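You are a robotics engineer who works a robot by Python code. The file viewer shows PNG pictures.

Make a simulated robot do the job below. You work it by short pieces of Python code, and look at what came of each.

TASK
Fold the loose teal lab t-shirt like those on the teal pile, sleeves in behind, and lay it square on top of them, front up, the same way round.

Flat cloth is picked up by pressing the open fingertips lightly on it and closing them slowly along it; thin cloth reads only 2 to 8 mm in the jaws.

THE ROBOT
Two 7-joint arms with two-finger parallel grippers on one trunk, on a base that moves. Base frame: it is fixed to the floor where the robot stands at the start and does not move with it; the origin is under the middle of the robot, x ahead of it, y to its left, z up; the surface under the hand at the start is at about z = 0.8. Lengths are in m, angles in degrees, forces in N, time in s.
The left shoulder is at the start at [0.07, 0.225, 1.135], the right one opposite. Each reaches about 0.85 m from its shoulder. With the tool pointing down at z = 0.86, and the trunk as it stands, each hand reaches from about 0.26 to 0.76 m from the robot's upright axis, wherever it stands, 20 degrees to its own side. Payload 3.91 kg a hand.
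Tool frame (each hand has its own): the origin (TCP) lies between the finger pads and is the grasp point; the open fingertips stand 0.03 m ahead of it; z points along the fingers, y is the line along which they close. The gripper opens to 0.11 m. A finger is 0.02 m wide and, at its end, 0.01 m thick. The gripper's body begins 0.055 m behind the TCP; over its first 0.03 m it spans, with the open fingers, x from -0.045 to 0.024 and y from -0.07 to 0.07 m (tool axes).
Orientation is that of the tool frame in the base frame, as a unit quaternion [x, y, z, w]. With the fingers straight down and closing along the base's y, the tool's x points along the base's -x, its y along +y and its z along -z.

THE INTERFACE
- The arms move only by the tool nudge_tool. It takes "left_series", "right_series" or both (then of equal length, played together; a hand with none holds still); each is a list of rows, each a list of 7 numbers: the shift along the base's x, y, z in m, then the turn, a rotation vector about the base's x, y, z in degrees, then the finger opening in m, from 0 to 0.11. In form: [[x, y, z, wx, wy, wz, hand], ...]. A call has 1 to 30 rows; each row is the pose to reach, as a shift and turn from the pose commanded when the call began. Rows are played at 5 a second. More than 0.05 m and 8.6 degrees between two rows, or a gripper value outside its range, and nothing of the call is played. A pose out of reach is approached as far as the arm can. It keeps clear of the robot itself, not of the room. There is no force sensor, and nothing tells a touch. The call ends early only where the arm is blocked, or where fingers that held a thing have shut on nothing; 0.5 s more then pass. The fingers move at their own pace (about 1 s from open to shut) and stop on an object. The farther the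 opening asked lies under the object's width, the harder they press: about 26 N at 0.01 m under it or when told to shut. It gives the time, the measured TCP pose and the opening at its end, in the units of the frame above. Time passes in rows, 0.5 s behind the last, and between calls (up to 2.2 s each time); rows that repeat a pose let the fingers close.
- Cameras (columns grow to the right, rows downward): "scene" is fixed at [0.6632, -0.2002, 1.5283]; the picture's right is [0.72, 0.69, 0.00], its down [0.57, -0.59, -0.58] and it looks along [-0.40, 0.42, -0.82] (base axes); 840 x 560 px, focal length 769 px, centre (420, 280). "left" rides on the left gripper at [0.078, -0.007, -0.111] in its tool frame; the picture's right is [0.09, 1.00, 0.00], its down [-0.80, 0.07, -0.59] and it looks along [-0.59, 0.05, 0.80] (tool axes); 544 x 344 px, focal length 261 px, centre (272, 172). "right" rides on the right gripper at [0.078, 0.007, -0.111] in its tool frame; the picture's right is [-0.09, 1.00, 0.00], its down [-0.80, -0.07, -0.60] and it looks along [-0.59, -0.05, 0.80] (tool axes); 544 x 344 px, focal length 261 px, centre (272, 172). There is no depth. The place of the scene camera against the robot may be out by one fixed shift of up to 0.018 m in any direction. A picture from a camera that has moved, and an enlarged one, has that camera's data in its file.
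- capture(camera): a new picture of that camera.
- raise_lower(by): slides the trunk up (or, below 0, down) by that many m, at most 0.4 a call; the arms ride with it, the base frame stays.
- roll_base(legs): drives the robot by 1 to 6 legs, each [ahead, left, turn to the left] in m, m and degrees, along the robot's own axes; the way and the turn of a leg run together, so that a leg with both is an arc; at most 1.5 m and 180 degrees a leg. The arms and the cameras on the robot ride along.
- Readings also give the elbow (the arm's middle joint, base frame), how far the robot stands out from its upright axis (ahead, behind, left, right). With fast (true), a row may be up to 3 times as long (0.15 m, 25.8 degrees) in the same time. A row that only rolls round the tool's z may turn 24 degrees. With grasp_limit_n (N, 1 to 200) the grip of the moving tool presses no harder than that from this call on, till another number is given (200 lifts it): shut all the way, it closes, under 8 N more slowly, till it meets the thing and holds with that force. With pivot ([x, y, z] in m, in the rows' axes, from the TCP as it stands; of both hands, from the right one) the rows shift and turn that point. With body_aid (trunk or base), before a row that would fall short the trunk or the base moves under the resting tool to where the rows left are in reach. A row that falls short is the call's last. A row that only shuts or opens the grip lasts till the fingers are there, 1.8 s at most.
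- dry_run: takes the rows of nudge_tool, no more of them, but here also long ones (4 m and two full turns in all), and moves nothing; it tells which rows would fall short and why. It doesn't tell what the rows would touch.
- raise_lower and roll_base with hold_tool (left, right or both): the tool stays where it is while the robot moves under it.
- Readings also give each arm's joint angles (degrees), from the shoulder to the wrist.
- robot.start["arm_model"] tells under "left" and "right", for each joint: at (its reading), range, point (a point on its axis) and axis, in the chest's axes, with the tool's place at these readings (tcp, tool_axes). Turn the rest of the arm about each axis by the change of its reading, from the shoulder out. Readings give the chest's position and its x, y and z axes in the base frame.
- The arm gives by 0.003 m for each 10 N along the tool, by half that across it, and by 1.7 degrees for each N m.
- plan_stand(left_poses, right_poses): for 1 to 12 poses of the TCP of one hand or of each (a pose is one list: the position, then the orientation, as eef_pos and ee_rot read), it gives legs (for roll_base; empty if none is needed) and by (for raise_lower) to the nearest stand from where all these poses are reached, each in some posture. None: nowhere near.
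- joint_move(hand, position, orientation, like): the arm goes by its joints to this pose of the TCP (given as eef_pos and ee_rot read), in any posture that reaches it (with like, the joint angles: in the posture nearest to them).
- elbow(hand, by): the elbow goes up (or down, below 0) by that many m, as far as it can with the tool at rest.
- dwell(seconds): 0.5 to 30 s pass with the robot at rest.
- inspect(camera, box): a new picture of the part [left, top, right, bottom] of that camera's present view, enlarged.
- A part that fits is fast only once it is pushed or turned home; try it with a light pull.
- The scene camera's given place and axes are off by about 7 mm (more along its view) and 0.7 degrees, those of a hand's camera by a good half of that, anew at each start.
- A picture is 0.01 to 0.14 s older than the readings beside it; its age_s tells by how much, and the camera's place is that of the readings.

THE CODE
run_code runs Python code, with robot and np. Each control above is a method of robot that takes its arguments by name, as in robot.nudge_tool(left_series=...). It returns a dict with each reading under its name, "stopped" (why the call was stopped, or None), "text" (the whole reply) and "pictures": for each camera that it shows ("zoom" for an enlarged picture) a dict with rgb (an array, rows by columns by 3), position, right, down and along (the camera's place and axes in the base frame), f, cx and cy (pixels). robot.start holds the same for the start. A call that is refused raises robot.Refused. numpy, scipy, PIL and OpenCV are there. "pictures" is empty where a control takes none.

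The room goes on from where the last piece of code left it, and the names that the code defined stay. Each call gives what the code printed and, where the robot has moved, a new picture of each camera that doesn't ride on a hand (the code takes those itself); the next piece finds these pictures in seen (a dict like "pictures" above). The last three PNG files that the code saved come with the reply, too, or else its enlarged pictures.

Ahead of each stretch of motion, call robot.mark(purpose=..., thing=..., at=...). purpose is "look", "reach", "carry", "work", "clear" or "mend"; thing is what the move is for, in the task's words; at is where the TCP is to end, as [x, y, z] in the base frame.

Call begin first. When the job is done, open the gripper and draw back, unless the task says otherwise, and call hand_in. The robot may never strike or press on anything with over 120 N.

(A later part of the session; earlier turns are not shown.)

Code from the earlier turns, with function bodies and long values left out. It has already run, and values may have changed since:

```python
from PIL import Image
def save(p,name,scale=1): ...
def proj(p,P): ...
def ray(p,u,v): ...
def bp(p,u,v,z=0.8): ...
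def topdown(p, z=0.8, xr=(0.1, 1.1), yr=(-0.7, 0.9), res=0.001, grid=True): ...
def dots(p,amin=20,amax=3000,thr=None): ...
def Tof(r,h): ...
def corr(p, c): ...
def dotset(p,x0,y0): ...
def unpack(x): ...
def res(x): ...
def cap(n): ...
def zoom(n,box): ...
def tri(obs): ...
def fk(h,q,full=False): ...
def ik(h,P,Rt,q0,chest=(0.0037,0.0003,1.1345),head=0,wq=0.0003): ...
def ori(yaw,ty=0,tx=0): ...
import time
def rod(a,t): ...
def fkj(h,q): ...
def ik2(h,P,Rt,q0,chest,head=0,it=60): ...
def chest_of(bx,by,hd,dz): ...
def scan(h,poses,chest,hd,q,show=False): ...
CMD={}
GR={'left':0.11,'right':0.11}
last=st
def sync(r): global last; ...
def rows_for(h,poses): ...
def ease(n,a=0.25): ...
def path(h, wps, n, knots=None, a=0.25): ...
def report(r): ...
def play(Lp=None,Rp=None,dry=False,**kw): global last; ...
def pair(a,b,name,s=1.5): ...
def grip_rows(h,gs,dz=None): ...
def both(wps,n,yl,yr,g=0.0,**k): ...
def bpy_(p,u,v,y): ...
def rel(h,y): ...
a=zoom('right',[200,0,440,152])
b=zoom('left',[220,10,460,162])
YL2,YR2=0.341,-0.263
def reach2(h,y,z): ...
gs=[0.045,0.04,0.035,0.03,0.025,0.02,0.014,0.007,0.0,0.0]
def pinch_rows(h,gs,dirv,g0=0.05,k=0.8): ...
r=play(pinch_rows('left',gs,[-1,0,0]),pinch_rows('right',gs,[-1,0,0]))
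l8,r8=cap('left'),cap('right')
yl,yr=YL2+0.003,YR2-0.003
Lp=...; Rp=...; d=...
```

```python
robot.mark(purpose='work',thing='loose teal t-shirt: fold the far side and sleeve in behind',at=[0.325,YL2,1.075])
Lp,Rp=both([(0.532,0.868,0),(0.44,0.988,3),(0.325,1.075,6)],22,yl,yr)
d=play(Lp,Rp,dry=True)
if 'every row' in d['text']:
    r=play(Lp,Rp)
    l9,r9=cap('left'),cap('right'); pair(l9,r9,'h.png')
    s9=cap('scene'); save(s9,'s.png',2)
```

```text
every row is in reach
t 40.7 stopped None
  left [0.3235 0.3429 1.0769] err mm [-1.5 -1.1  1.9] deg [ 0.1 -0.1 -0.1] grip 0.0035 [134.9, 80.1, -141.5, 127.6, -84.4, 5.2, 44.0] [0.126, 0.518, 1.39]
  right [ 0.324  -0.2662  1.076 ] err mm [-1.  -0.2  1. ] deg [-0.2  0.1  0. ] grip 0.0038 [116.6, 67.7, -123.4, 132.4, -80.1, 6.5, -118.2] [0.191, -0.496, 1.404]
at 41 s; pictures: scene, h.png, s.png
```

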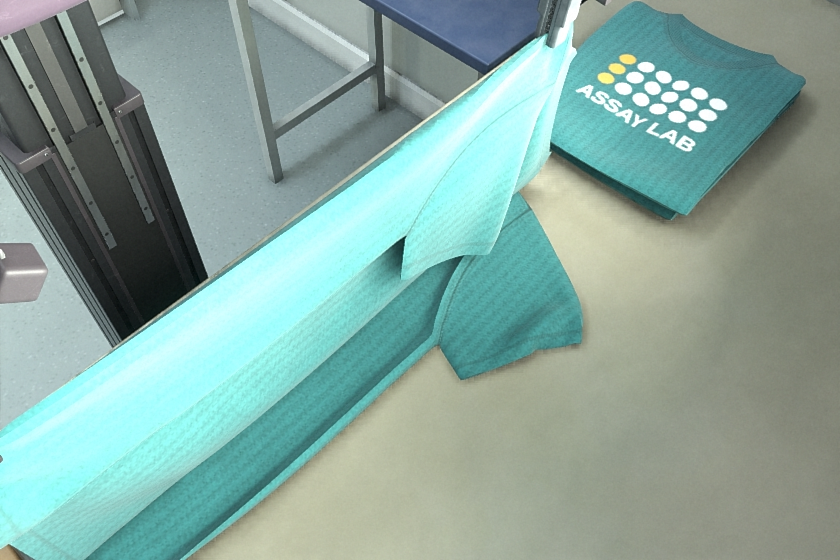

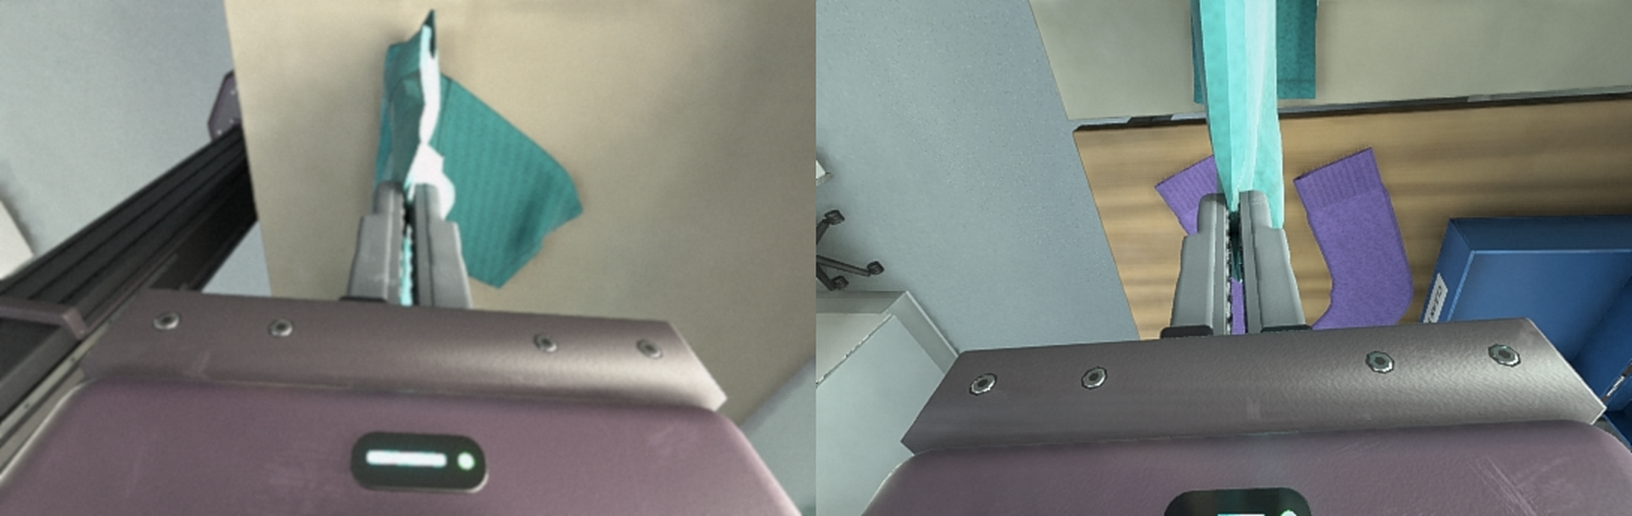

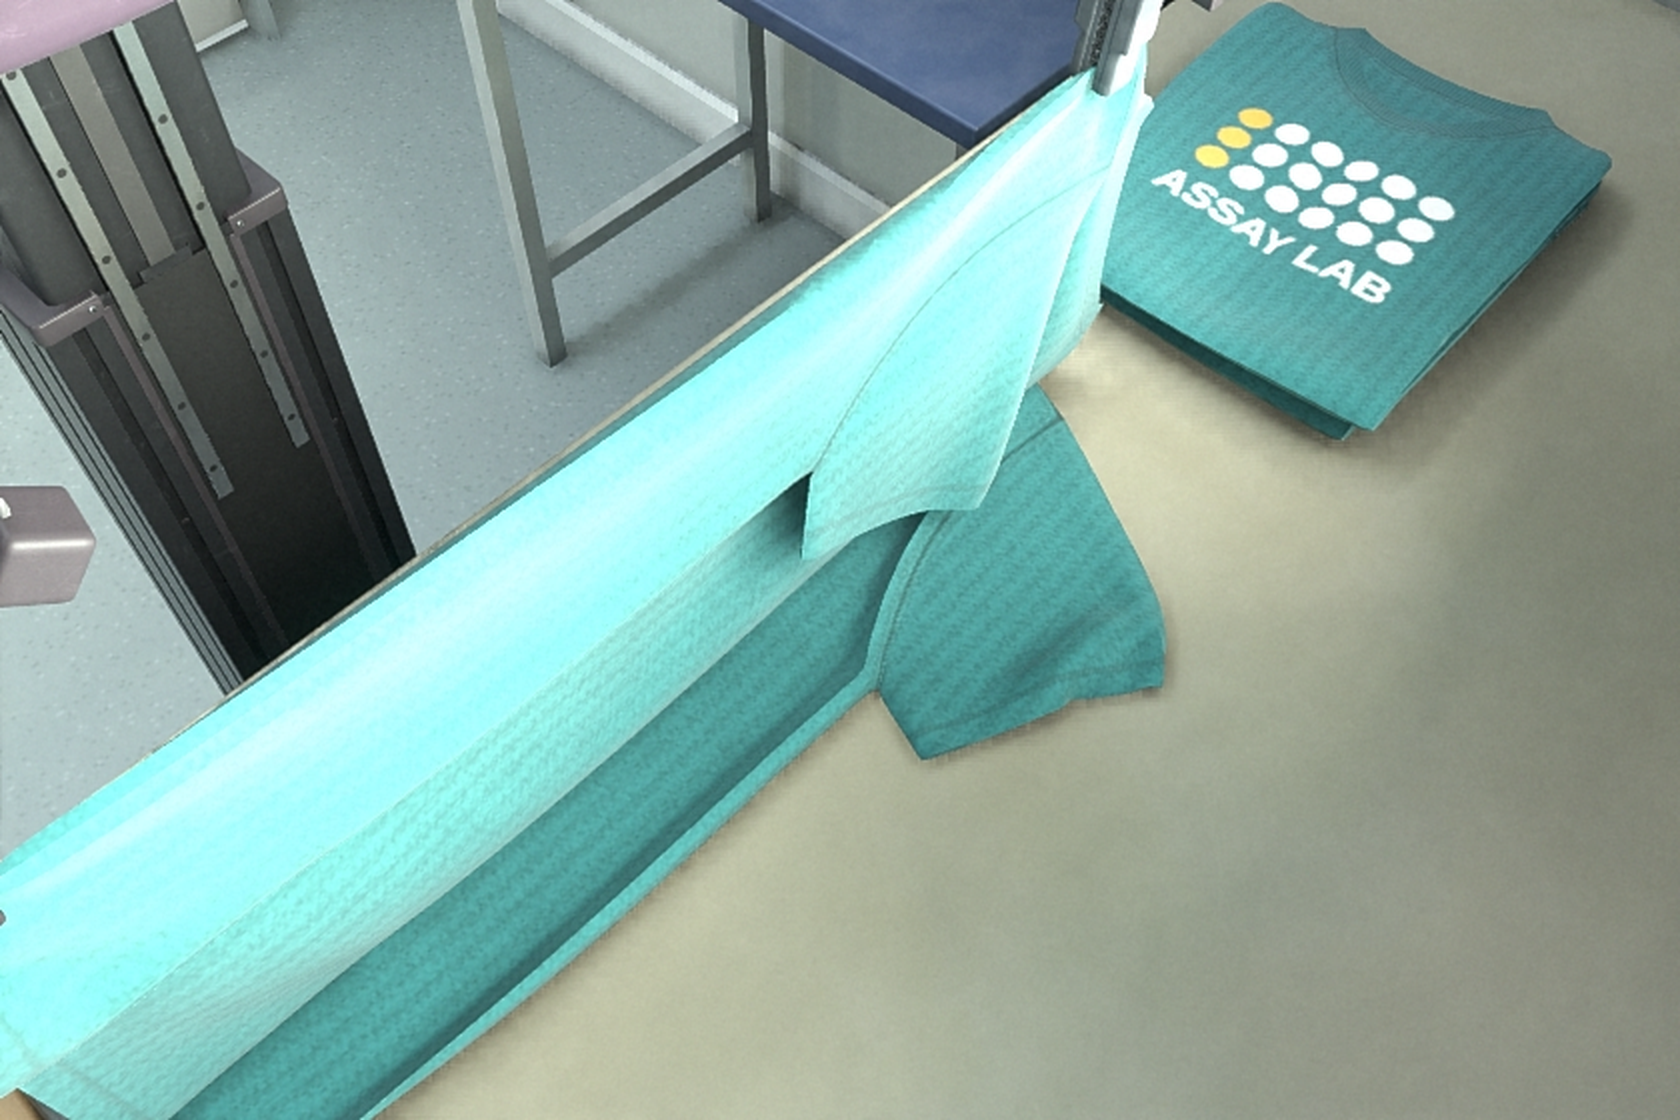

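```python
for n,(u,v) in dict(pit=(878,690),low=(922,759),tip=(1163,686),tip2=(1165,620),sh=(1062,418),edge=(372,1118),edge2=(600,935)).items(): print(n,np.round(bp(s9,u/2,v/2,0.803),3))
print('hem corner',np.round(bp(r9,(1315-816)/1.5,98/1.5,0.803),3),'fold',np.round(bp(r9,(1194-816)/1.5,102/1.5,0.815),3))
print('far tip',np.round(bpy_(s9,978/2,508/2,0.24),3),'low',np.round(bpy_(s9,803/2,560/2,0.103),3),'pit',np.round(bpy_(s9,812/2,472/2,0.12),3))
topdown(s9,z=0.803,xr=(0.1,0.85),yr=(-0.35,0.5),res=0.0008).save('t.png')
save(zoom('scene',[380,160,620,400]),'z.png',1.6)
for end in ((0.555,0.843,10),(0.555,0.843,15),(0.555,0.843,20)):
    Lp,Rp=both([(0.335,1.055,6),(0.44,0.952,10),(0.54,0.853,end[2]),end],28,yl,yr,a=0.15); print(end); d=play(Lp,Rp,dry=True)
```

```text
pit [0.385 0.119 0.803]
low [0.43  0.104 0.803]
tip [0.496 0.228 0.803]
tip2 [0.471 0.263 0.803]
sh [0.335 0.341 0.803]
edge [ 0.37  -0.207  0.803]
edge2 [ 0.38  -0.077  0.803]
hem corner [ 0.372 -0.293  0.803] fold [ 0.263 -0.286  0.815]
far tip [0.351 0.24  0.821] low [0.347 0.103 0.905] pit [0.337 0.12  0.951]
(0.555, 0.843, 10)
every row is in reach
(0.555, 0.843, 15)
left hand would fall short: row 27, 28 (row 27: joint 3 at its end (1 is at the shoulder); short by 0.005 m and 0.0 degrees; another posture of the arm reaches the last pose; with body_aid the robot looks for a place from which the rows are in reach)
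(0.555, 0.843, 20)
left hand would fall short: row 25, 26, 27, 28 (row 25: joint 3 at its end (1 is at the shoulder); short by 0.014 m and 1.0 degrees; another posture of the arm reaches the last pose; with body_aid the robot looks for a place from which the rows are in reach)
right hand would fall short: row 25, 26, 27, 28 (row 25: joint 3 at its end (1 is at the shoulder); short by 0.007 m and 0.0 degrees; another posture of the arm reaches the last pose; with body_aid the robot looks for a place from which the rows are in reach)
at 42 s; pictures: scene, t.png, z.png
```

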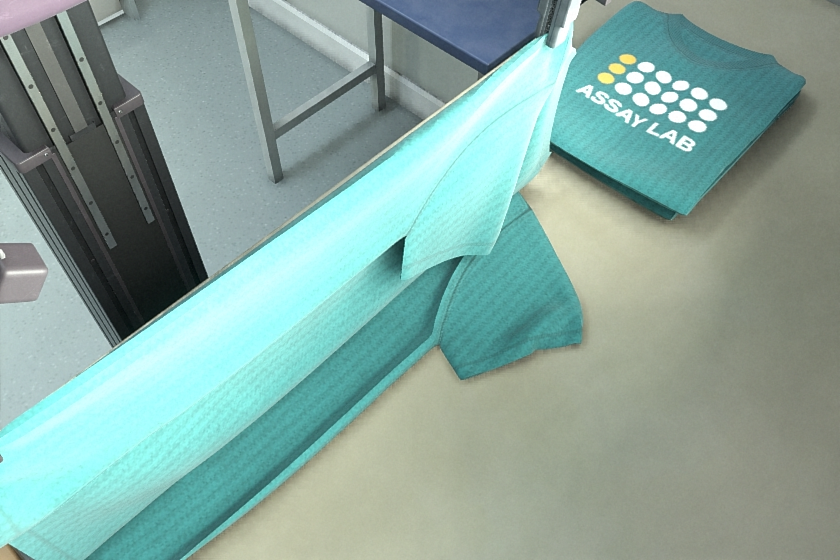

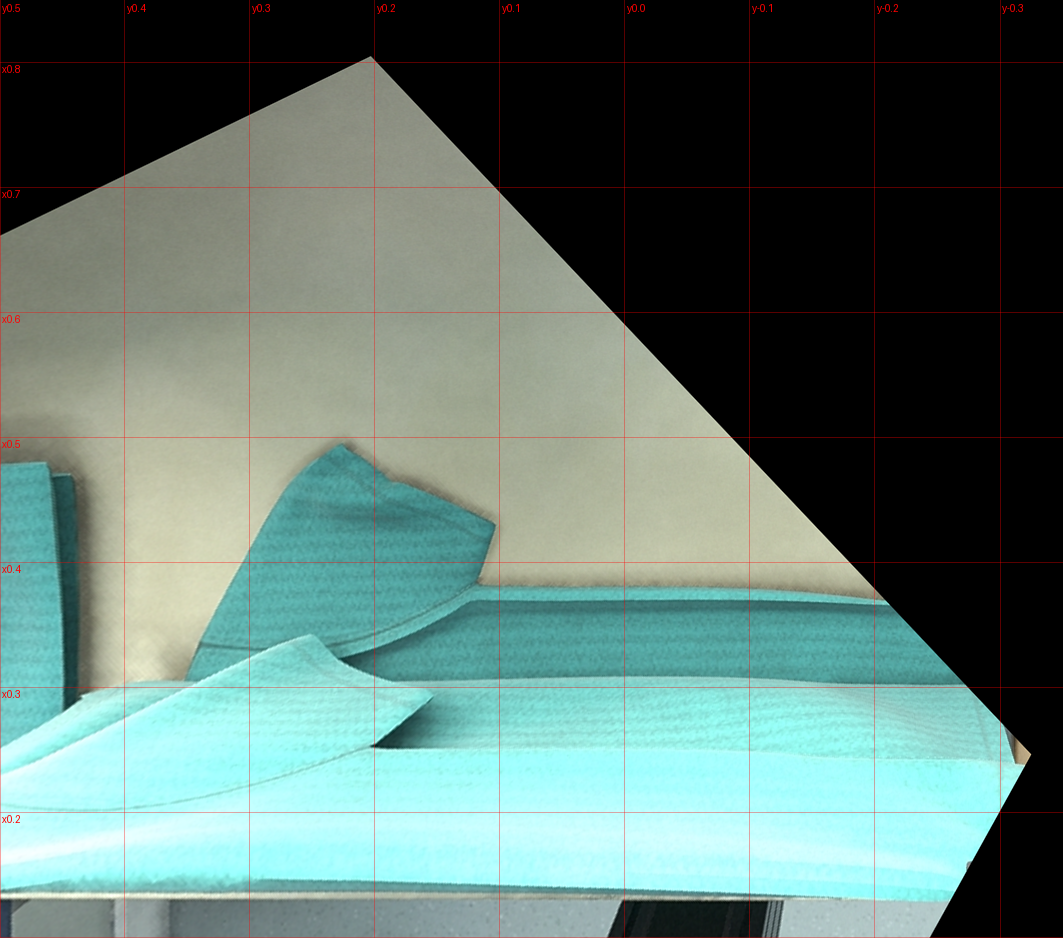

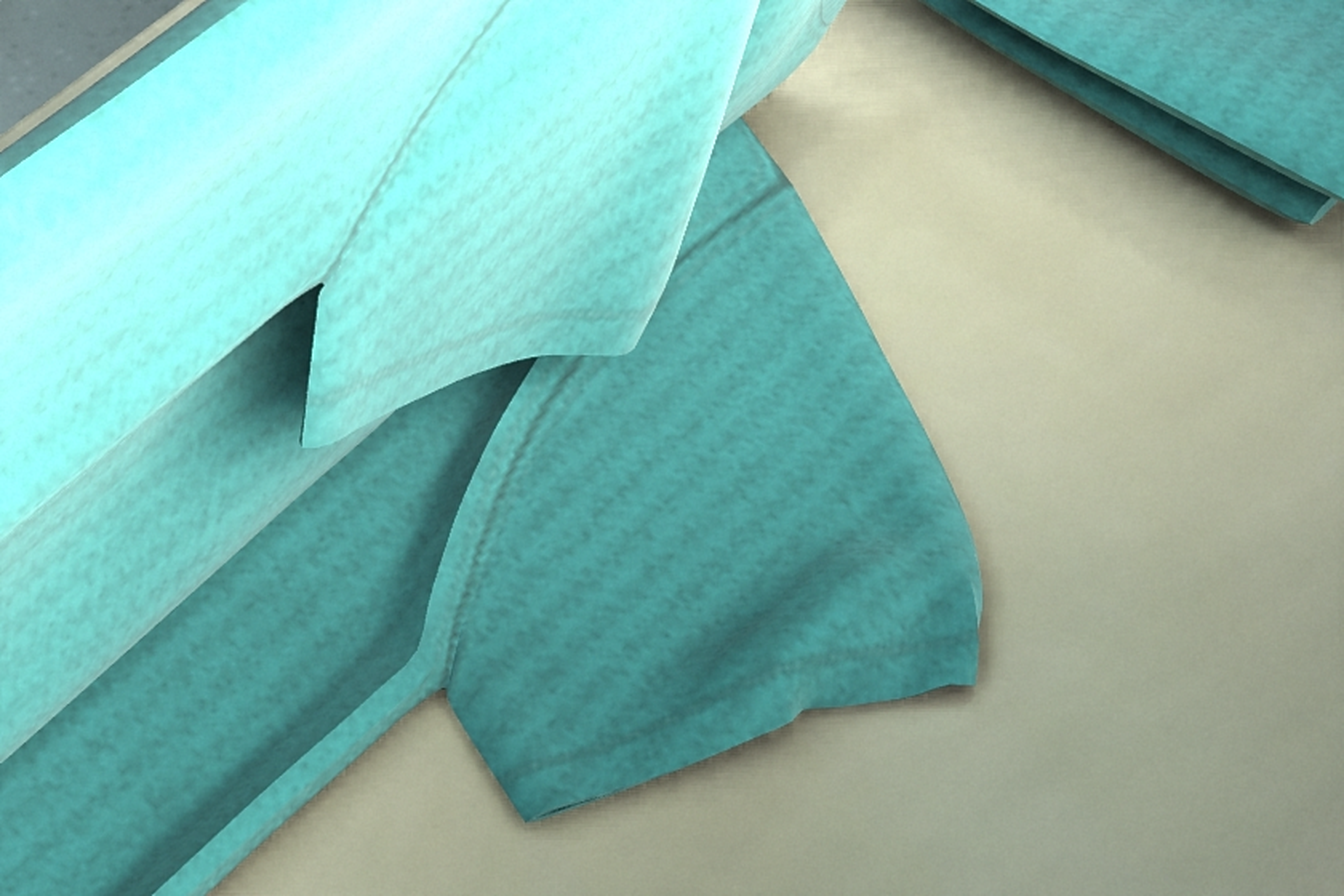

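```python
robot.mark(purpose='work',thing='loose teal t-shirt: fold the far side and sleeve in behind',at=[0.555,YL2,0.843])
ok=False
for x0 in (0.308,0.315,0.322):
    Lp,Rp=both([(x0,1.06,6),(0.342,1.042,6),(0.428,0.955,8),(0.515,0.868,10),(0.555,0.843,10)],30,yl,yr,a=0.12,knots=[0,0.1,0.22,0.53,0.85,1]); d=play(Lp,Rp,dry=True)
    if 'every row' in d['text']: ok=True; break
print(x0,ok)
if ok:
    r=play(Lp,Rp)
    l10,r10=cap('left'),cap('right'); pair(l10,r10,'h.png')
    s10=cap('scene'); topdown(s10,z=0.81,xr=(0.1,0.85),yr=(-0.35,0.5),res=0.0008).save('t.png')
```

```text
every row is in reach
0.308 True
t 49.1 stopped None
  left [0.5531 0.3434 0.8457] err mm [-1.9 -0.6  2.7] deg [-0.  -0.3 -0.2] grip 0.0035 [72.5, 21.2, -124.9, 31.1, -61.4, 26.9, 19.1] [0.339, 0.318, 1.258]
  right [ 0.5543 -0.2664  0.8445] err mm [-0.7 -0.4  1.5] deg [-0.2 -0.2 -0.1] grip 0.0038 [75.8, 16.5, -129.6, 39.9, -57.7, 26.6, -147.0] [0.35, -0.295, 1.271]
at 49 s; pictures: scene, h.png, t.png
```

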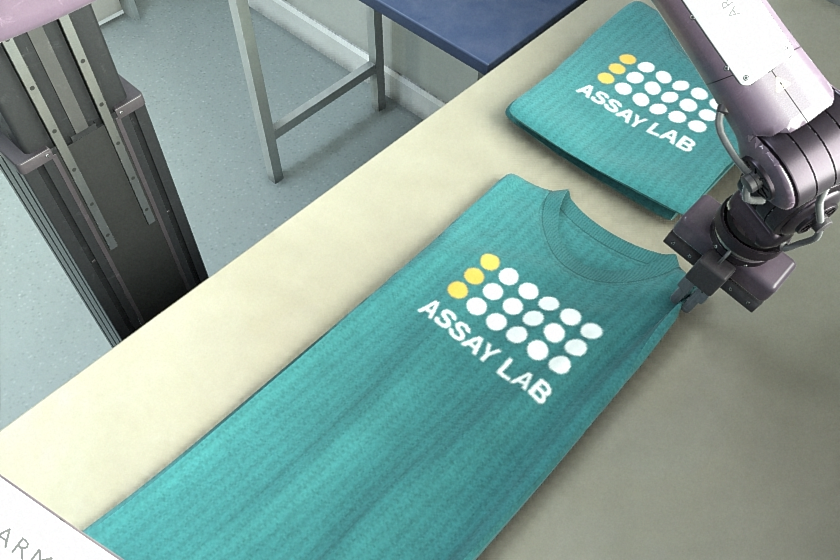

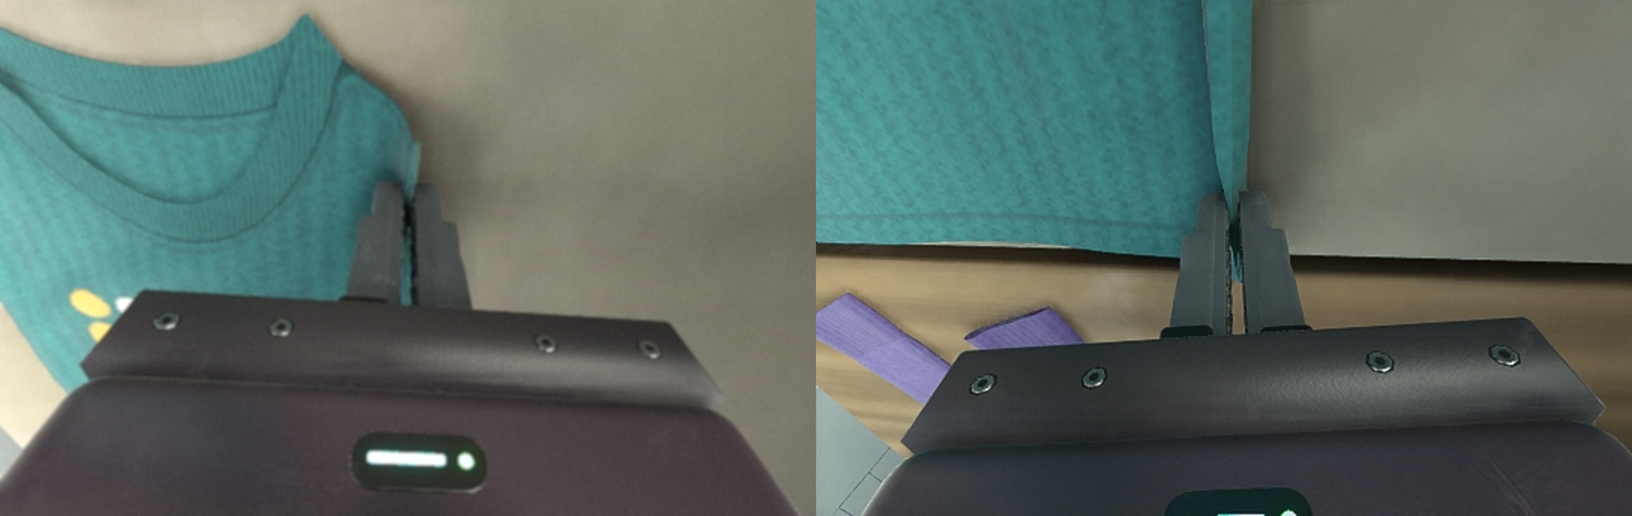

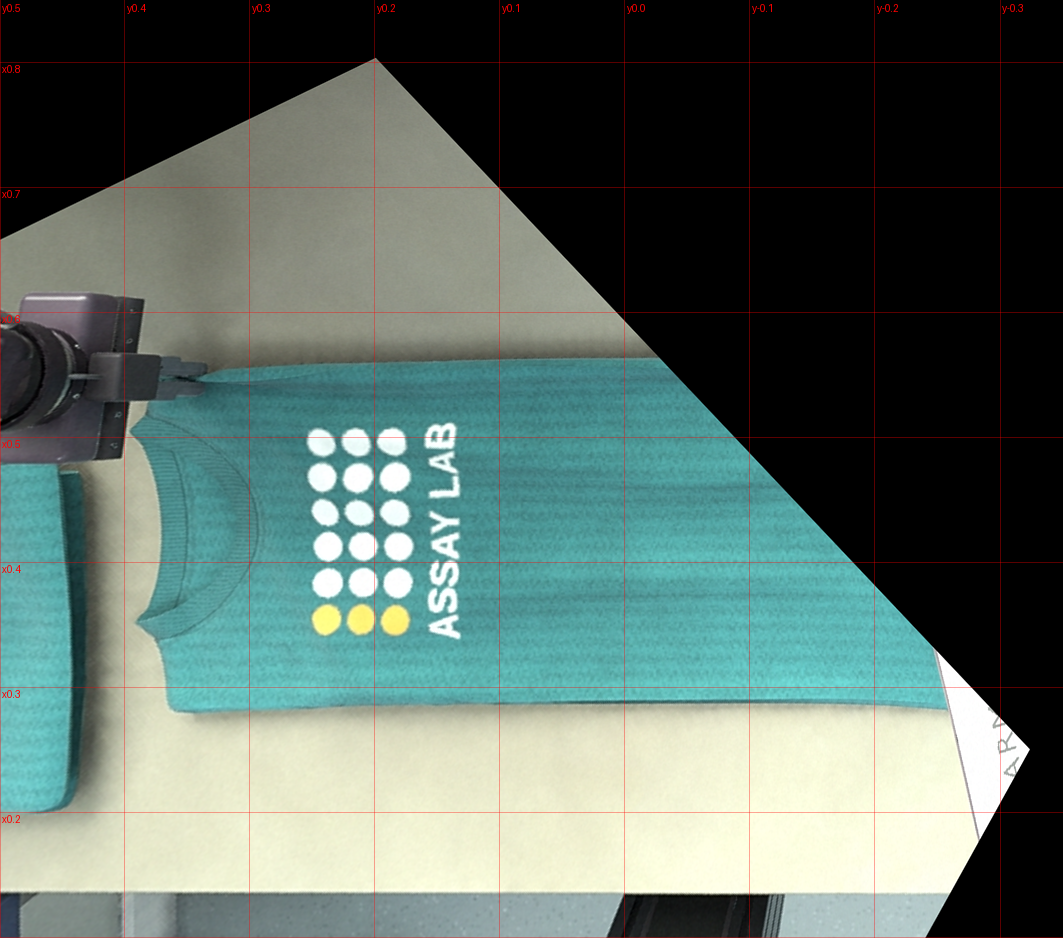

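```python
robot.mark(purpose='clear',thing='loose teal t-shirt, far fold',at=[0.56,YL2,0.91])
def rel2(h,y):
    pp=grip_rows(h,[0.016,0.03]); g0=GR[h]; GR[h]=0.03
    pp+=path(h,[([0.562,y,0.875],ori(-90,8),0.04),([0.555,y,0.92],ori(-90,4),0.05)],5,a=0.35); GR[h]=g0
    return pp
Lp,Rp=rel2('left',yl),rel2('right',yr)
d=play(Lp,Rp,dry=True)
if 'every row' in d['text']:
    r=play(Lp,Rp)
    s11=cap('scene'); topdown(s11,z=0.81,xr=(0.1,0.85),yr=(-0.35,0.5),res=0.0008).save('t.png')
    l11,r11=cap('left'),cap('right'); pair(l11,r11,'h.png')
    print(r['text'])
PP=[(0.425,0.038,0.835,0),(0.425,0.12,0.93,5),(0.42,0.2,1.02,12),(0.40,0.39,1.2,25),(0.348,0.60,1.235,35),(0.348,0.765,1.225,45),(0.348,0.6,1.04,38),(0.348,0.44,0.875,30)]
for dz in (0.22,0.3):
  for bx in (0,-0.04):
    for by,hd in ((0.08,35),(0.08,45),(0.12,30),(0.12,40),(0.16,25),(0.16,35),(0.2,25),(0.2,35)):
        a=scan('left',[([x-0.11,y,z],ori(-180,0,t)) for x,y,z,t in PP],chest_of(bx,by,hd,dz),hd,np.array([90,30,-120,110,-50,0,-30.]))
        b=scan('right',[([x+0.11,y,z],ori(-180,0,t)) for x,y,z,t in PP],chest_of(bx,by,hd,dz),hd,np.array([80,30,-120,80,-50,0,-20.]))
        print(dz,bx,by,hd,a[0],round(a[1][6]),'|',b[0],round(b[1][6]))
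```

```text
every row is in reach
t 52.6 stopped None
  left [0.5531 0.3434 0.9223] err mm [-1.9 -0.6  2.3] deg [ 0.1 -0.2  0.2] grip 0.0486 [83.9, 38.5, -116.1, 60.2, -64.6, 11.5, 25.1] [0.314, 0.397, 1.32]
  right [ 0.5536 -0.2671  0.9206] err mm [-1.4 -1.1  0.6] deg [-0.4 -0.   0.1] grip 0.0491 [88.1, 30.4, -124.1, 65.7, -60.0, 14.1, -141.3] [0.337, -0.363, 1.335]
time_s: 52.6
left_eef_pos: [0.5531, 0.3434, 0.9223]
left_ee_rot: [0.705, 0.708, -0.023, -0.024]
left_grip_width: 0.0486
left_joint angles: [83.9, 38.5, -116.1, 60.2, -64.6, 11.5, 25.1]
left_elbow: [0.314, 0.397, 1.32]
right_eef_pos: [0.5536, -0.2671, 0.9206]
right_ee_rot: [0.706, 0.707, -0.027, -0.022]
right_grip_width: 0.0491
right_joint angles: [88.1, 30.4, -124.1, 65.7, -60.0, 14.1, -141.3]
right_elbow: [0.337, -0.363, 1.335]
left joints allow a turn about the tool's z of: [210.0, -160.0]
right joints allow a turn about the tool's z of: [330.0, -40.0]
trunk travel left (down, up): [-0.85, 0.09]
robot x, y, heading: [-0.0032, 0.0018, 0.1]
stands out: [0.62, 0.26, 0.47, 0.44]
chest position: [0.0071, 0.0004, 1.3546]
chest axes: [[1.0, 0.0, -0.0053], [0.0, 1.0, -0.0003], [0.0053, 0.0003, 1.0]]
0.22 0 0.08 35    3   9 X39 X99 X99 X04   7  18 -121 |   25  27  24  24   9 X99  10  25 3
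0.22 0 0.08 45  X01   8 X28 X99 X96   3   8  20 -123 |   25  28  22  23  30 X50  24  25 5
0.22 0 0.12 30    2   9 X45 X99 X99 X32   3  14 -119 |   25  26  24  24  12 X99  12  25 1
0.22 0 0.12 40  X13   7 X35 X99 X99 X15   4  16 -123 |   25  27  22  23  31 X36  23  25 2
0.22 0 0.16 25  X01  10 X51 X99 X99 X52   1  11 -119 |   25  26  24  25  14 X99  13  25 -3
0.22 0 0.16 35  X29   5 X40 X99 X99 X41   1  12 -124 |   25  27  22  24  31 X29  23  25 -1
0.22 0 0.2 25  X34   5 X50 X99 X99 X64 X06  10 -136 |   25  27  23  24  23 X97  21  25 -5
0.22 0 0.2 35  X62 X04 X37 X99 X99 X56 X07  11 -144 |   25  28  21  23  32   7  31  25 -5
0.22 -0.04 0.08 35  X05   7 X28 X99 X99   2   7  19 -124 |   25  27  24  24   6 X99   6  25 1
0.22 -0.04 0.08 45  X35   2 X13 X99 X85   9   9  21 -126 |   25  28  22  23  29 X70  23  25 3
0.22 -0.04 0.12 30  X14   7 X35 X99 X99 X20   3  15 -124 |   25  27  24  24   9 X99   9  25 -2
0.22 -0.04 0.12 40  X45   1 X21 X99 X99   1   4  17 -126 |   25  27  23  23  30 X48  23  25 0
0.22 -0.04 0.16 25  X28   5 X40 X99 X99 X44   1  12 -127 |   25  26  24  24  11 X99  11  25 -5
0.22 -0.04 0.16 35  X59 X05 X27 X99 X99 X31   1  13 -128 |   25  27  23  24  30 X36  23  25 -3
0.22 -0.04 0.2 25  X62   1 X37 X99 X99 X59 X12  10 -143 |   25  27  24  24  22 X99  20  25 -7
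0.22 -0.04 0.2 35  X96 X34 X22 X99 X99 X49 X10  11 -146 |   25  27  22  23  33   3  25  25 -6
0.3 0 0.08 35    1  13   5 X99 X51   9  20  33 -115 |   25  31  30  25  11 X99   1  24 -4
0.3 0 0.08 45  X33   8   7 X81 X40  15  22  35 -119 |   25  31  32  24  32 X55  24  25 0
0.3 0 0.12 30  X13  13   4 X99 X61   3  15  28 -109 |   25  31  30  25  13 X99   6  25 -7
0.3 0 0.12 40  X52   7   6 X99 X57   9  16  30 -113 |   25  30  31  24  32 X40  24  25 -3
0.3 0 0.16 25  X37  11   3 X99 X69   1  11  24 -102 |   25  31  29  25  15 X99   8  25 -10
0.3 0 0.16 35  X69   5   5 X99 X70   3  11  25 -109 |   25  30  31  24  32 X59  24  25 -7
0.3 0 0.2 25  X71   5   4 X99 X99 X06   7  20 -102 |   25  30  30  25  24 X99  18  25 -12
0.3 0 0.2 35  X99 X06   6 X99 X82   1   8  22 -111 |   25  30  32  24  32   6  36  25 -10
0.3 -0.04 0.08 35  X37   8   7 X99 X45  14  20  33 -118 |   25  30  30  25   7 X99 X30 X83 12
0.3 -0.04 0.08 45  X79   1   9 X72 X31  19  23  35 -121 |   25  30  32  24  31 X70 X82 X99 17
0.3 -0.04 0.12 30  X59   7   6 X99 X60   8  15  29 -113 |   25  30  30  25   9 X99 X02  22 -9
0.3 -0.04 0.12 40  X93   1   9 X99 X52  11  16  31 -117 |   25  30  32  24  31 X53  24  25 -5
0.3 -0.04 0.16 25  X71   6   5 X99 X99   2  10  25 -109 |   25  30  29  25  12 X99   4  23 -13
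0.3 -0.04 0.16 35  X99 X08   8 X99 X69   3  11  26 -114 |   25  30  31  24  32 X40  24  25 -8
0.3 -0.04 0.2 25  X99 X03   6 X99 X99 X04   7  21 -112 |   25  30  30  25  23 X99  16  25 -13
0.3 -0.04 0.2 35  X99 X37   4 X99 X99   1   8  23 -118 |   25  30  31  24  32   1  24  25 -11
at 53 s; pictures: scene, t.png, h.png
```

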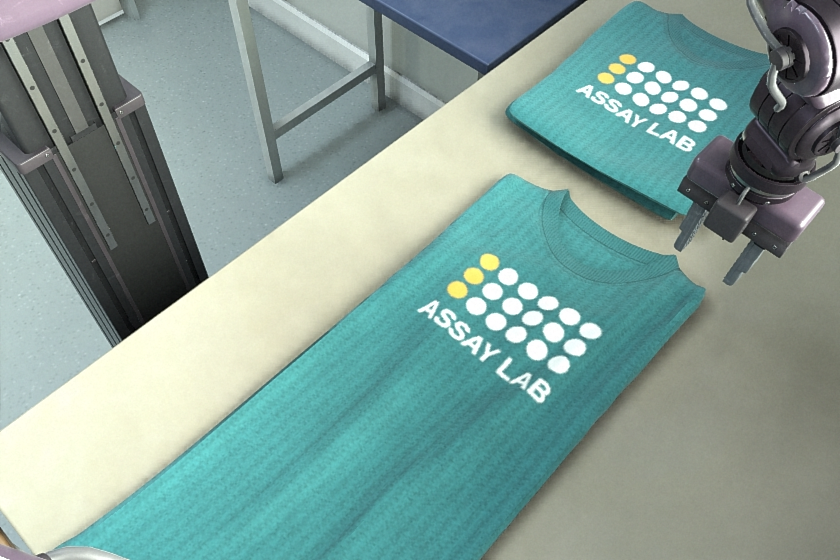

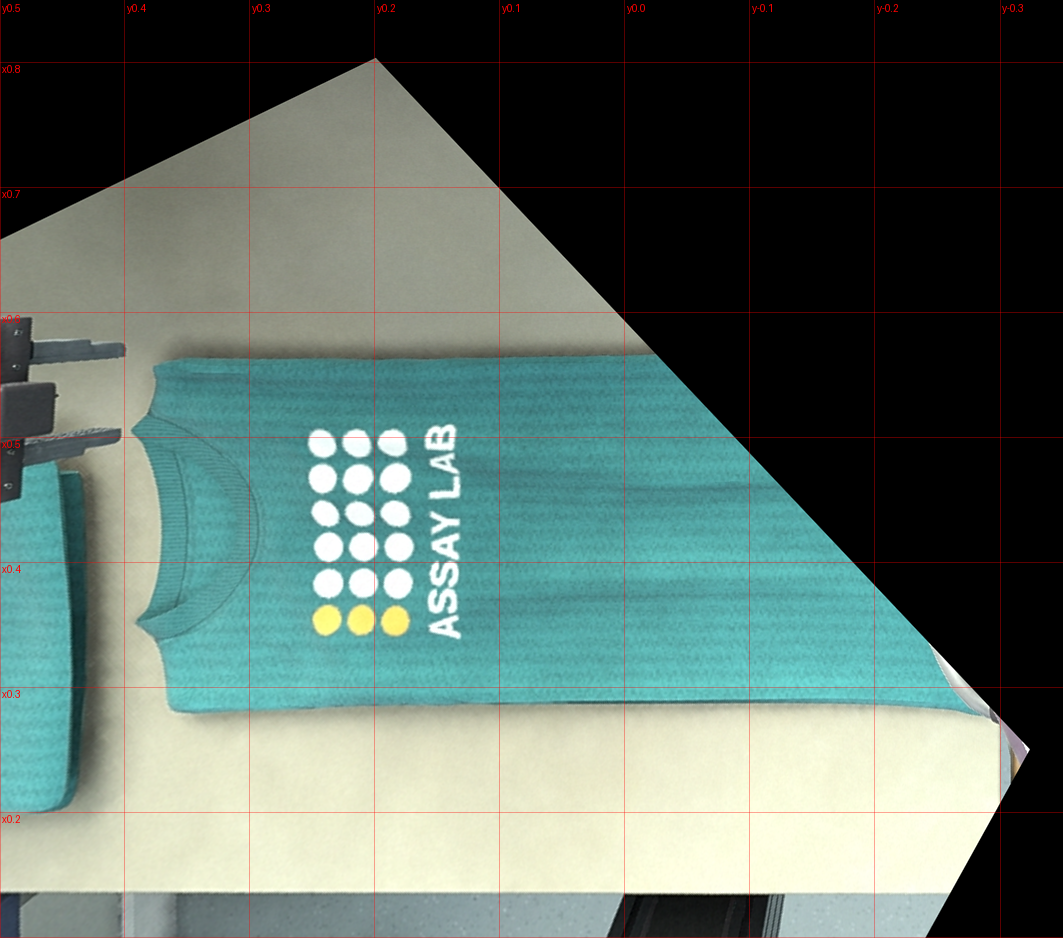

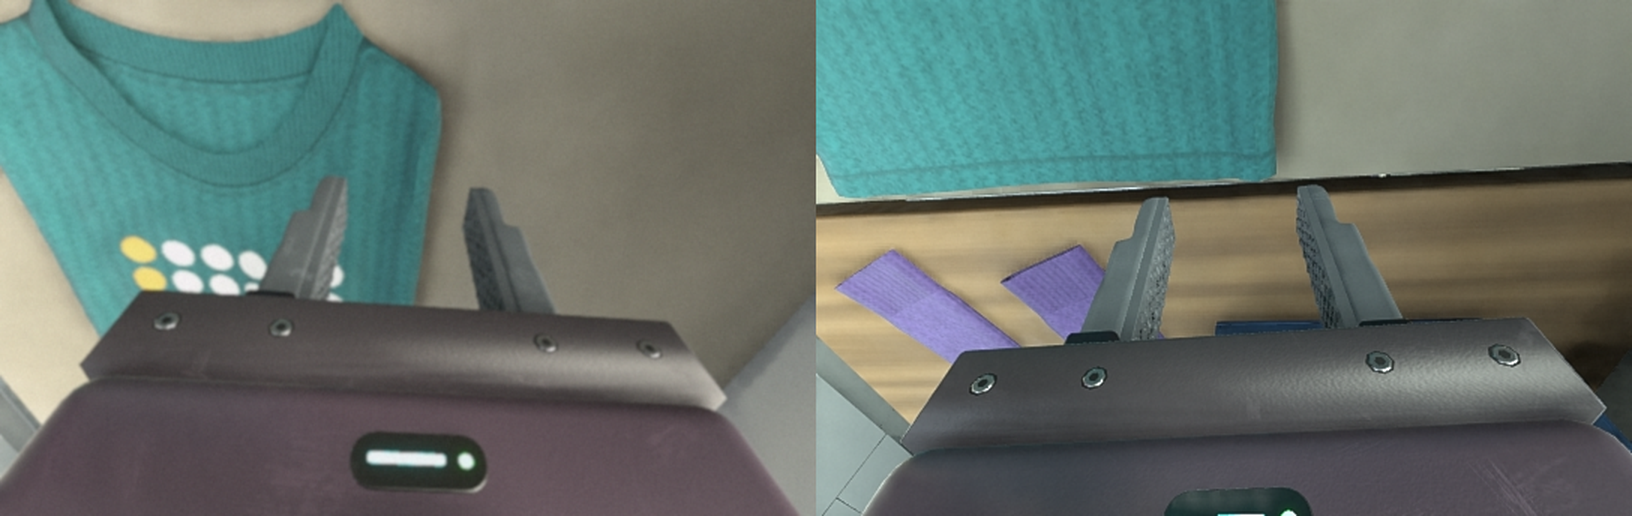

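```python
def best(h,P,Rt,chest,hd):
    s=1 if h=='left' else 1
    out=None
    for q0 in ([130,30,-130,100,-70,30,-60],[90,40,-120,80,-50,0,-60]):
        q0=np.array(q0,float); 
        if h=='right': q0[6]=-10
        q,e,er,mg,el=ik2(h,P,Rt,q0,chest,hd,it=45)
        v=mg if e<0.001 and er<0.5 else -min(99,e*1000+er*4)
        if out is None or v>out[0]: out=(v,q)
        if v>8: break
    return out
WP=[(0.425,0.038,0.835,(0,)),(0.425,0.2,1.02,(0,)),(0.41,0.37,1.2,(0,10)),(0.348,0.58,1.235,(0,15,30)),(0.348,0.76,1.23,(15,30,45)),(0.348,0.6,1.04,(20,35)),(0.348,0.44,0.875,(30,))]
t0=time.time()
for dz in (0.3,):
  for bx,by,hd in ((0,0.05,45),(0,0.1,40),(0,0.1,50),(0,0.1,60),(0,0.15,45),(0,0.15,55),(0,0.15,65),(0,0.2,50),(0,0.2,60),(-0.05,0.15,55),(-0.05,0.2,55)):
    ch=chest_of(bx,by,hd,dz)
    for h,dx in (('left',-0.11),('right',0.11)):
        print(dz,bx,by,hd,h[0],' | '.join(' '.join('%3d'%best(h,[x+dx,y,z],ori(-180,0,t),ch,hd)[0] for t in ts) for x,y,z,ts in WP))
print(time.time()-t0)
```

```text
0.3 0 0.05 45 l  -8 |   9 |  25  23 |  15  14  13 |  12  15  14 |  21  16 |  20
0.3 0 0.05 45 r  25 |  24 |  17  23 | -66  -5  23 | -99 -99 -81 | -37  12 |  25
0.3 0 0.1 40 l -27 |   7 |  25  25 |  15  14  11 |  11  11   8 |  19  12 |  14
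0.3 0 0.1 40 r  25 |  24 |  18  24 | -44   6  26 | -99 -99 -57 |  -4  19 |  25
0.3 0 0.1 50 l -56 |   1 |  22  15 |  19  17  15 |  14  15  13 |  20  14 |  15
0.3 0 0.1 50 r  25 |  24 |  16  21 | -15  25  30 | -99 -52  -4 |  24  26 |  25
0.3 0 0.1 60 l -86 | -32 |  11   5 |  20  20  17 |  14  17  16 |  21  15 |  12
0.3 0 0.1 60 r  25 |  23 |  10  14 |  12  24  26 | -84  -6  31 |  25  25 |  25
0.3 0 0.15 45 l -83 |  -3 |  23  15 |  19  17  14 |  13  12   9 |  18  11 |   9
0.3 0 0.15 45 r  25 |  23 |  16  21 |   8  26  31 | -76 -19  14 |  25  26 |  25
0.3 0 0.15 55 l -99 | -40 |  12   5 |  22  20  18 |  16  16  13 |  20  11 |  11
0.3 0 0.15 55 r  25 |  23 |  10  14 |  15  25  27 | -52  19  32 |  25  25 |  25
0.3 0 0.15 65 l -99 | -71 |   1 -12 |  21  17  11 |  15  16  14 |  16  11 |   9
0.3 0 0.15 65 r  24 |  23 |   1   3 |  13  21  25 |   1  26  29 |  25  25 |  25
0.3 0 0.2 50 l -99 | -52 |  12   4 |  23  21  19 |  16  14  11 |  18   9 |   5
0.3 0 0.2 50 r  25 |  23 |  10  14 |  17  25  27 | -16  25  33 |  25  25 |  25
0.3 0 0.2 60 l -99 | -15 |   2 -17 |  25  20  11 |  18  17  12 |  17   8 |   9
0.3 0 0.2 60 r  24 |  23 |   1   2 |  15  22  25 |  21  28  29 |  25  25 |  25
0.3 -0.05 0.15 55 l -99 | -70 |   4   1 |  22  20  14 |  14  15  12 |  18  10 |   8
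0.3 -0.05 0.15 55 r  25 |  23 |   9  14 |  12  24  26 | -76   3  32 |  25  25 |  25
0.3 -0.05 0.2 55 l -99 | -99 |   1 -25 |  24  18   9 |  17  15  10 |  16   7 |   8
0.3 -0.05 0.2 55 r  25 |  23 |   5   9 |  14  23  25 | -17  26  31 |  25  25 |  25
2.3946166038513184
at 53 s; pictures: none, as the robot has not moved
```

```python
for z in (0.7,0.75,0.8,0.85,0.9): print(z,np.round(bp(s9,47/2,325/2,z),3),np.round(bp(s9,283/2,187/2,z),3))
def crop(p,box,s): 
    im=Image.fromarray(p['rgb']).crop(box); return im.resize((im.width*s,im.height*s),Image.LANCZOS)
crop(l9,(0,0,240,260),4).save('a.png'); crop(r9,(100,0,400,150),4).save('b.png')
for z in (0.0,0.1,0.2,0.3): print('base bit',z,np.round(bp(l9,228/1.5,72/1.5,z),3),np.round(bp(l9,211/1.5,100/1.5,z),3),np.round(bp(l9,212/1.5,135/1.5,z),3))
PA=[(0.425,0.038,0.90,0),(0.425,0.038,0.835,0),(0.425,0.12,0.93,0),(0.425,0.2,1.02,0),(0.41,0.3,1.12,0),(0.39,0.39,1.2,0)]
for dz in (0.22,0.3):
  for bx,by,hd in ((0,0,0),(0,0,15),(0,0,30),(0,0,40),(0,0,50),(0,0.03,35),(0,0.03,45),(-0.03,0.0,45),(0.02,0.03,45)):
    ch=chest_of(bx,by,hd,dz)
    a=scan('left',[([x-0.11,y,z],ori(-180,0,t)) for x,y,z,t in PA],ch,hd,np.array([90,30,-120,110,-50,0,-30.]))
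    b=scan('right',[([x+0.11,y,z],ori(-180,0,t)) for x,y,z,t in PA],ch,hd,np.array([80,30,-120,80,-50,0,-20.]))
    q=ik2('left',[0.315,0.038,0.835],ori(-180),np.array([90,30,-120,110,-50,0,-30.]),ch,hd)
    print(dz,bx,by,hd,a[0],'|',b[0],np.round(q[0]),np.round(q[4],2))
```

```text
0.7 [-0.313 -0.026  0.7  ] [-0.314  0.182  0.7  ]
0.75 [-0.254 -0.037  0.75 ] [-0.255  0.158  0.75 ]
0.8 [-0.195 -0.048  0.8  ] [-0.195  0.135  0.8  ]
0.85 [-0.136 -0.059  0.85 ] [-0.136  0.111  0.85 ]
0.9 [-0.077 -0.07   0.9  ] [-0.077  0.088  0.9  ]
base bit 0.0 [-0.301  0.135  0.   ] [-0.371  0.048  0.   ] [-0.392 -0.063  0.   ]
base bit 0.1 [-0.248  0.159  0.1  ] [-0.312  0.079  0.1  ] [-0.331 -0.023  0.1  ]
base bit 0.2 [-0.195  0.183  0.2  ] [-0.253  0.11   0.2  ] [-0.27   0.018  0.2  ]
base bit 0.3 [-0.142  0.206  0.3  ] [-0.194  0.142  0.3  ] [-0.21   0.059  0.3  ]
0.22 0 0 0   24  25  23   9 X11 X99 |   11   2   1 X99 X99 X99 [  71.   14. -121.   97.  -56.  -23.   -9.] [0.35 0.28 1.25]
0.22 0 0 15   21  22  24  20  12   1 |   25  25  23   8 X91 X99 [  69.   -0. -119.   85.  -60.  -19.  -19.] [0.28 0.29 1.24]
0.22 0 0 30    8   9  20  25  22  14 |   26  25  24  21  14 X32 [  61.  -13. -113.   71.  -66.  -22.  -35.] [0.21 0.28 1.21]
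0.22 0 0 40    1   2  12  22  25  19 |   25  25  24  20  18   1 [  51.  -20. -104.   60.  -71.  -31.  -50.] [0.15 0.26 1.18]
0.22 0 0 50  X21   2   6 X22 X99 X99 |   25  25  24  18  16  11 [  17.  -20.  -68.   58.  -53.  -79. -109.] [0.02 0.19 1.09]
0.22 0 0.03 35    1   2  12  23  25  19 |   25  25  24  21  19   5 [  51.  -20. -104.   60.  -71.  -32.  -45.] [0.17 0.28 1.18]
0.22 0 0.03 45  X21   2   7 X12 X99 X99 |   25  25  24  19  17  13 [  17.  -20.  -69.   59.  -53.  -79. -103.] [0.04 0.22 1.09]
0.22 -0.03 0.0 45  X18   1   4 X15 X95 X99 |   25  25  24  19  16   1 [  19.  -21.  -64.   55.  -47.  -78. -113.] [0.02 0.19 1.1 ]
0.22 0.02 0.03 45  X14   3   9 X16 X99 X99 |   25  25  23  19  18  14 [ 19. -18. -72.  61. -63. -76. -90.] [0.06 0.23 1.09]
0.3 0 0 0   25  25  26  19   5   6 |    1 X33 X52 X99 X99 X99 [  59.   12. -121.   81.  -48.  -24.  -21.] [0.32 0.27 1.27]
0.3 0 0 15   22  21  24  23  16   1 |   25  23  17   2 X68 X99 [  54.   -1. -116.   68.  -54.  -25.  -35.] [0.25 0.27 1.25]
0.3 0 0 30   10  10  17  23  22  16 |   25  25  28  23  14 X30 [  44.  -13. -105.   53.  -58.  -33.  -58.] [0.17 0.26 1.23]
0.3 0 0 40    3   4   5  19  24  21 |   25  25  30  23  20   9 [ 30. -18. -86.  44. -52. -52. -90.] [0.09 0.23 1.19]
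0.3 0 0 50    2   1  10   7 X40 X99 |   25  25  30  23  19  16 [  14.  -22.  -73.   44.  -21.  -68. -137.] [0.02 0.17 1.17]
0.3 0 0.03 35    3   4   5  20  24  20 |   25  25  30  23  20   9 [ 30. -18. -86.  45. -52. -53. -84.] [0.11 0.25 1.19]
0.3 0 0.03 45    3   1  12   9 X38 X99 |   25  25  30  23  20  17 [  14.  -22.  -73.   44.  -21.  -68. -131.] [0.04 0.2  1.17]
0.3 -0.03 0.0 45    2 X15   9   6 X37 X99 |   25  25  30  23  19  11 [  16.  -22.  -67.   42.  -17.  -68. -140.] [0.01 0.18 1.18]
0.3 0.02 0.03 45    5   4  13   8 X42 X99 |   25  25  31  23  20  18 [  18.  -19.  -79.   47.  -37.  -65. -111.] [0.06 0.22 1.17]
at 53 s; pictures: a.png, b.png
```

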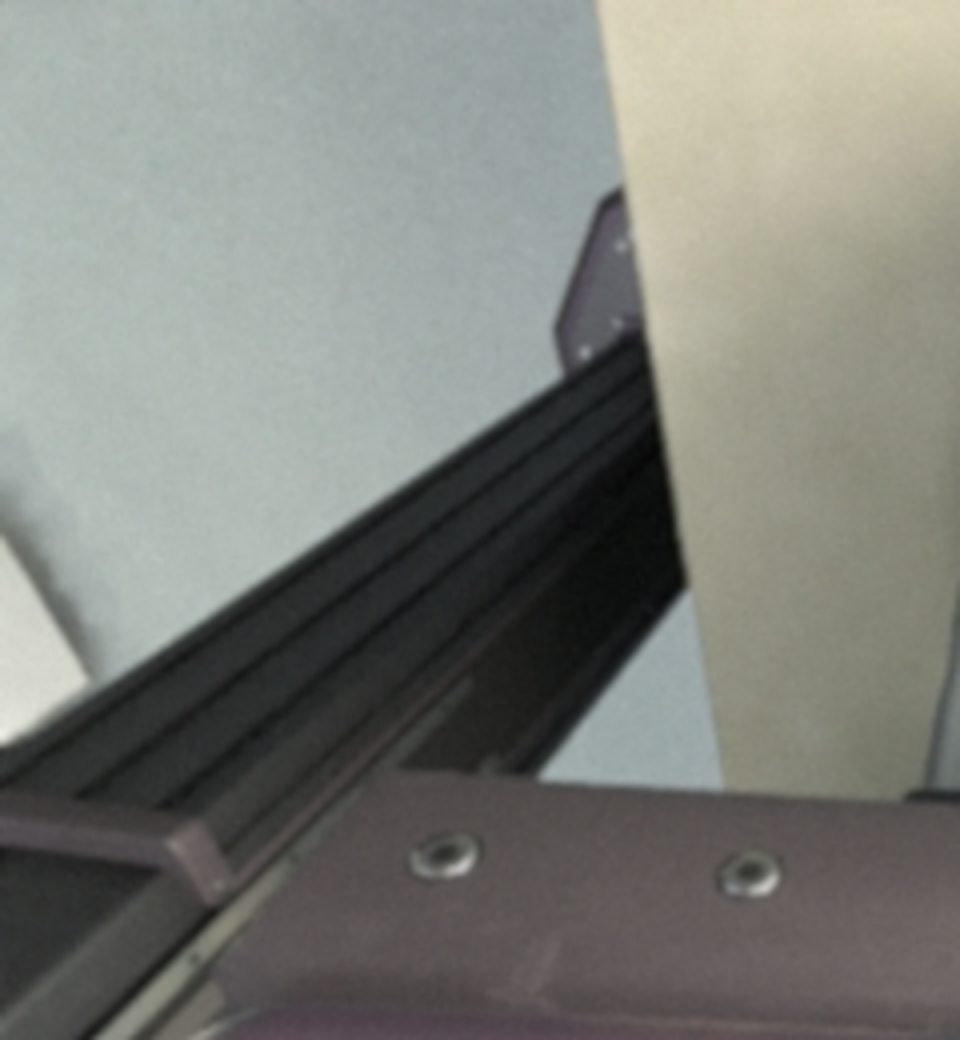

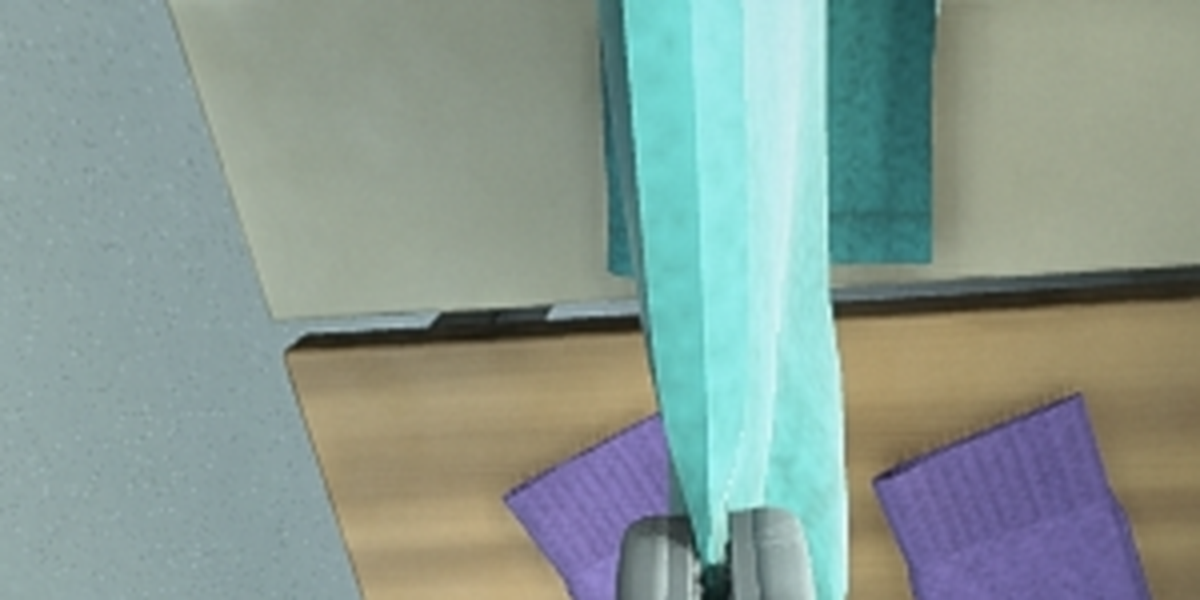

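```python
YF=0.039; XL,XR=0.316,0.536
bx,by,hd=last['robot x, y, heading']
Rz=rod([0,0,1],np.radians(-30)); pre=Rz@(np.array([XR,YF,0.89])-[bx,by,0])+[bx,by,0]; print(pre)
robot.mark(purpose='reach',thing='loose teal t-shirt, mid-line of the strip',at=[XL,YF,0.836])
Lp=path('left',[([XL,YF,0.89],ori(-180),0.06)],20); Rp=path('right',[(pre,ori(-210),0.06)],20)
d=play(Lp,Rp,dry=True)
ch=chest_of(0,0,30,0.22)
for h,x,q0 in (('left',XL,[70,0,-120,85,-60,-20,-20]),('right',XR,[80,30,-120,80,-50,0,-20.])):
    q=ik2(h,[x,YF,0.836],ori(-180),np.array(q0,float),ch,30)[0]; print(h,np.round(q)); print(np.round(fkj(h,q)[3]@rod([0,0,1],np.radians(30)).T+ch,2))
if 'every row' in d['text']:
    r=play(Lp,Rp)
    l12,r12=cap('left'),cap('right'); pair(l12,r12,'h.png')
```

```text
[ 0.4823609  -0.23558385  0.89      ]
every row is in reach
left [  61.  -13. -112.   71.  -67.  -22.  -35.]
[[-0.01  0.17  1.36]
 [-0.05  0.23  1.36]
 [ 0.03  0.25  1.31]
 [ 0.21  0.28  1.21]
 [ 0.34  0.06  1.1 ]
 [ 0.32  0.04  1.03]
 [ 0.32  0.04  0.97]]
right [  76.   34. -121.   76.  -50.   -2.  -16.]
[[ 0.14 -0.1   1.35]
 [ 0.18 -0.16  1.35]
 [ 0.26 -0.17  1.34]
 [ 0.47 -0.17  1.28]
 [ 0.54  0.04  1.1 ]
 [ 0.54  0.04  1.03]
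 [ 0.54  0.04  0.97]]
t 57.6 stopped None
  left [0.3144 0.0386 0.8921] err mm [-1.6 -0.4  2.1] deg [0.  0.3 0. ] grip 0.0587 [81.5, 14.4, -122.2, 107.2, -59.0, -17.6, 0.3] [0.36, 0.283, 1.301]
  right [ 0.4807 -0.2364  0.8906] err mm [-1.7 -0.8  0.6] deg [0.1 0.2 0.2] grip 0.0592 [69.5, 43.3, -97.8, 83.8, -66.3, -12.4, -21.3] [0.286, -0.416, 1.272]
at 58 s; pictures: scene, h.png
```

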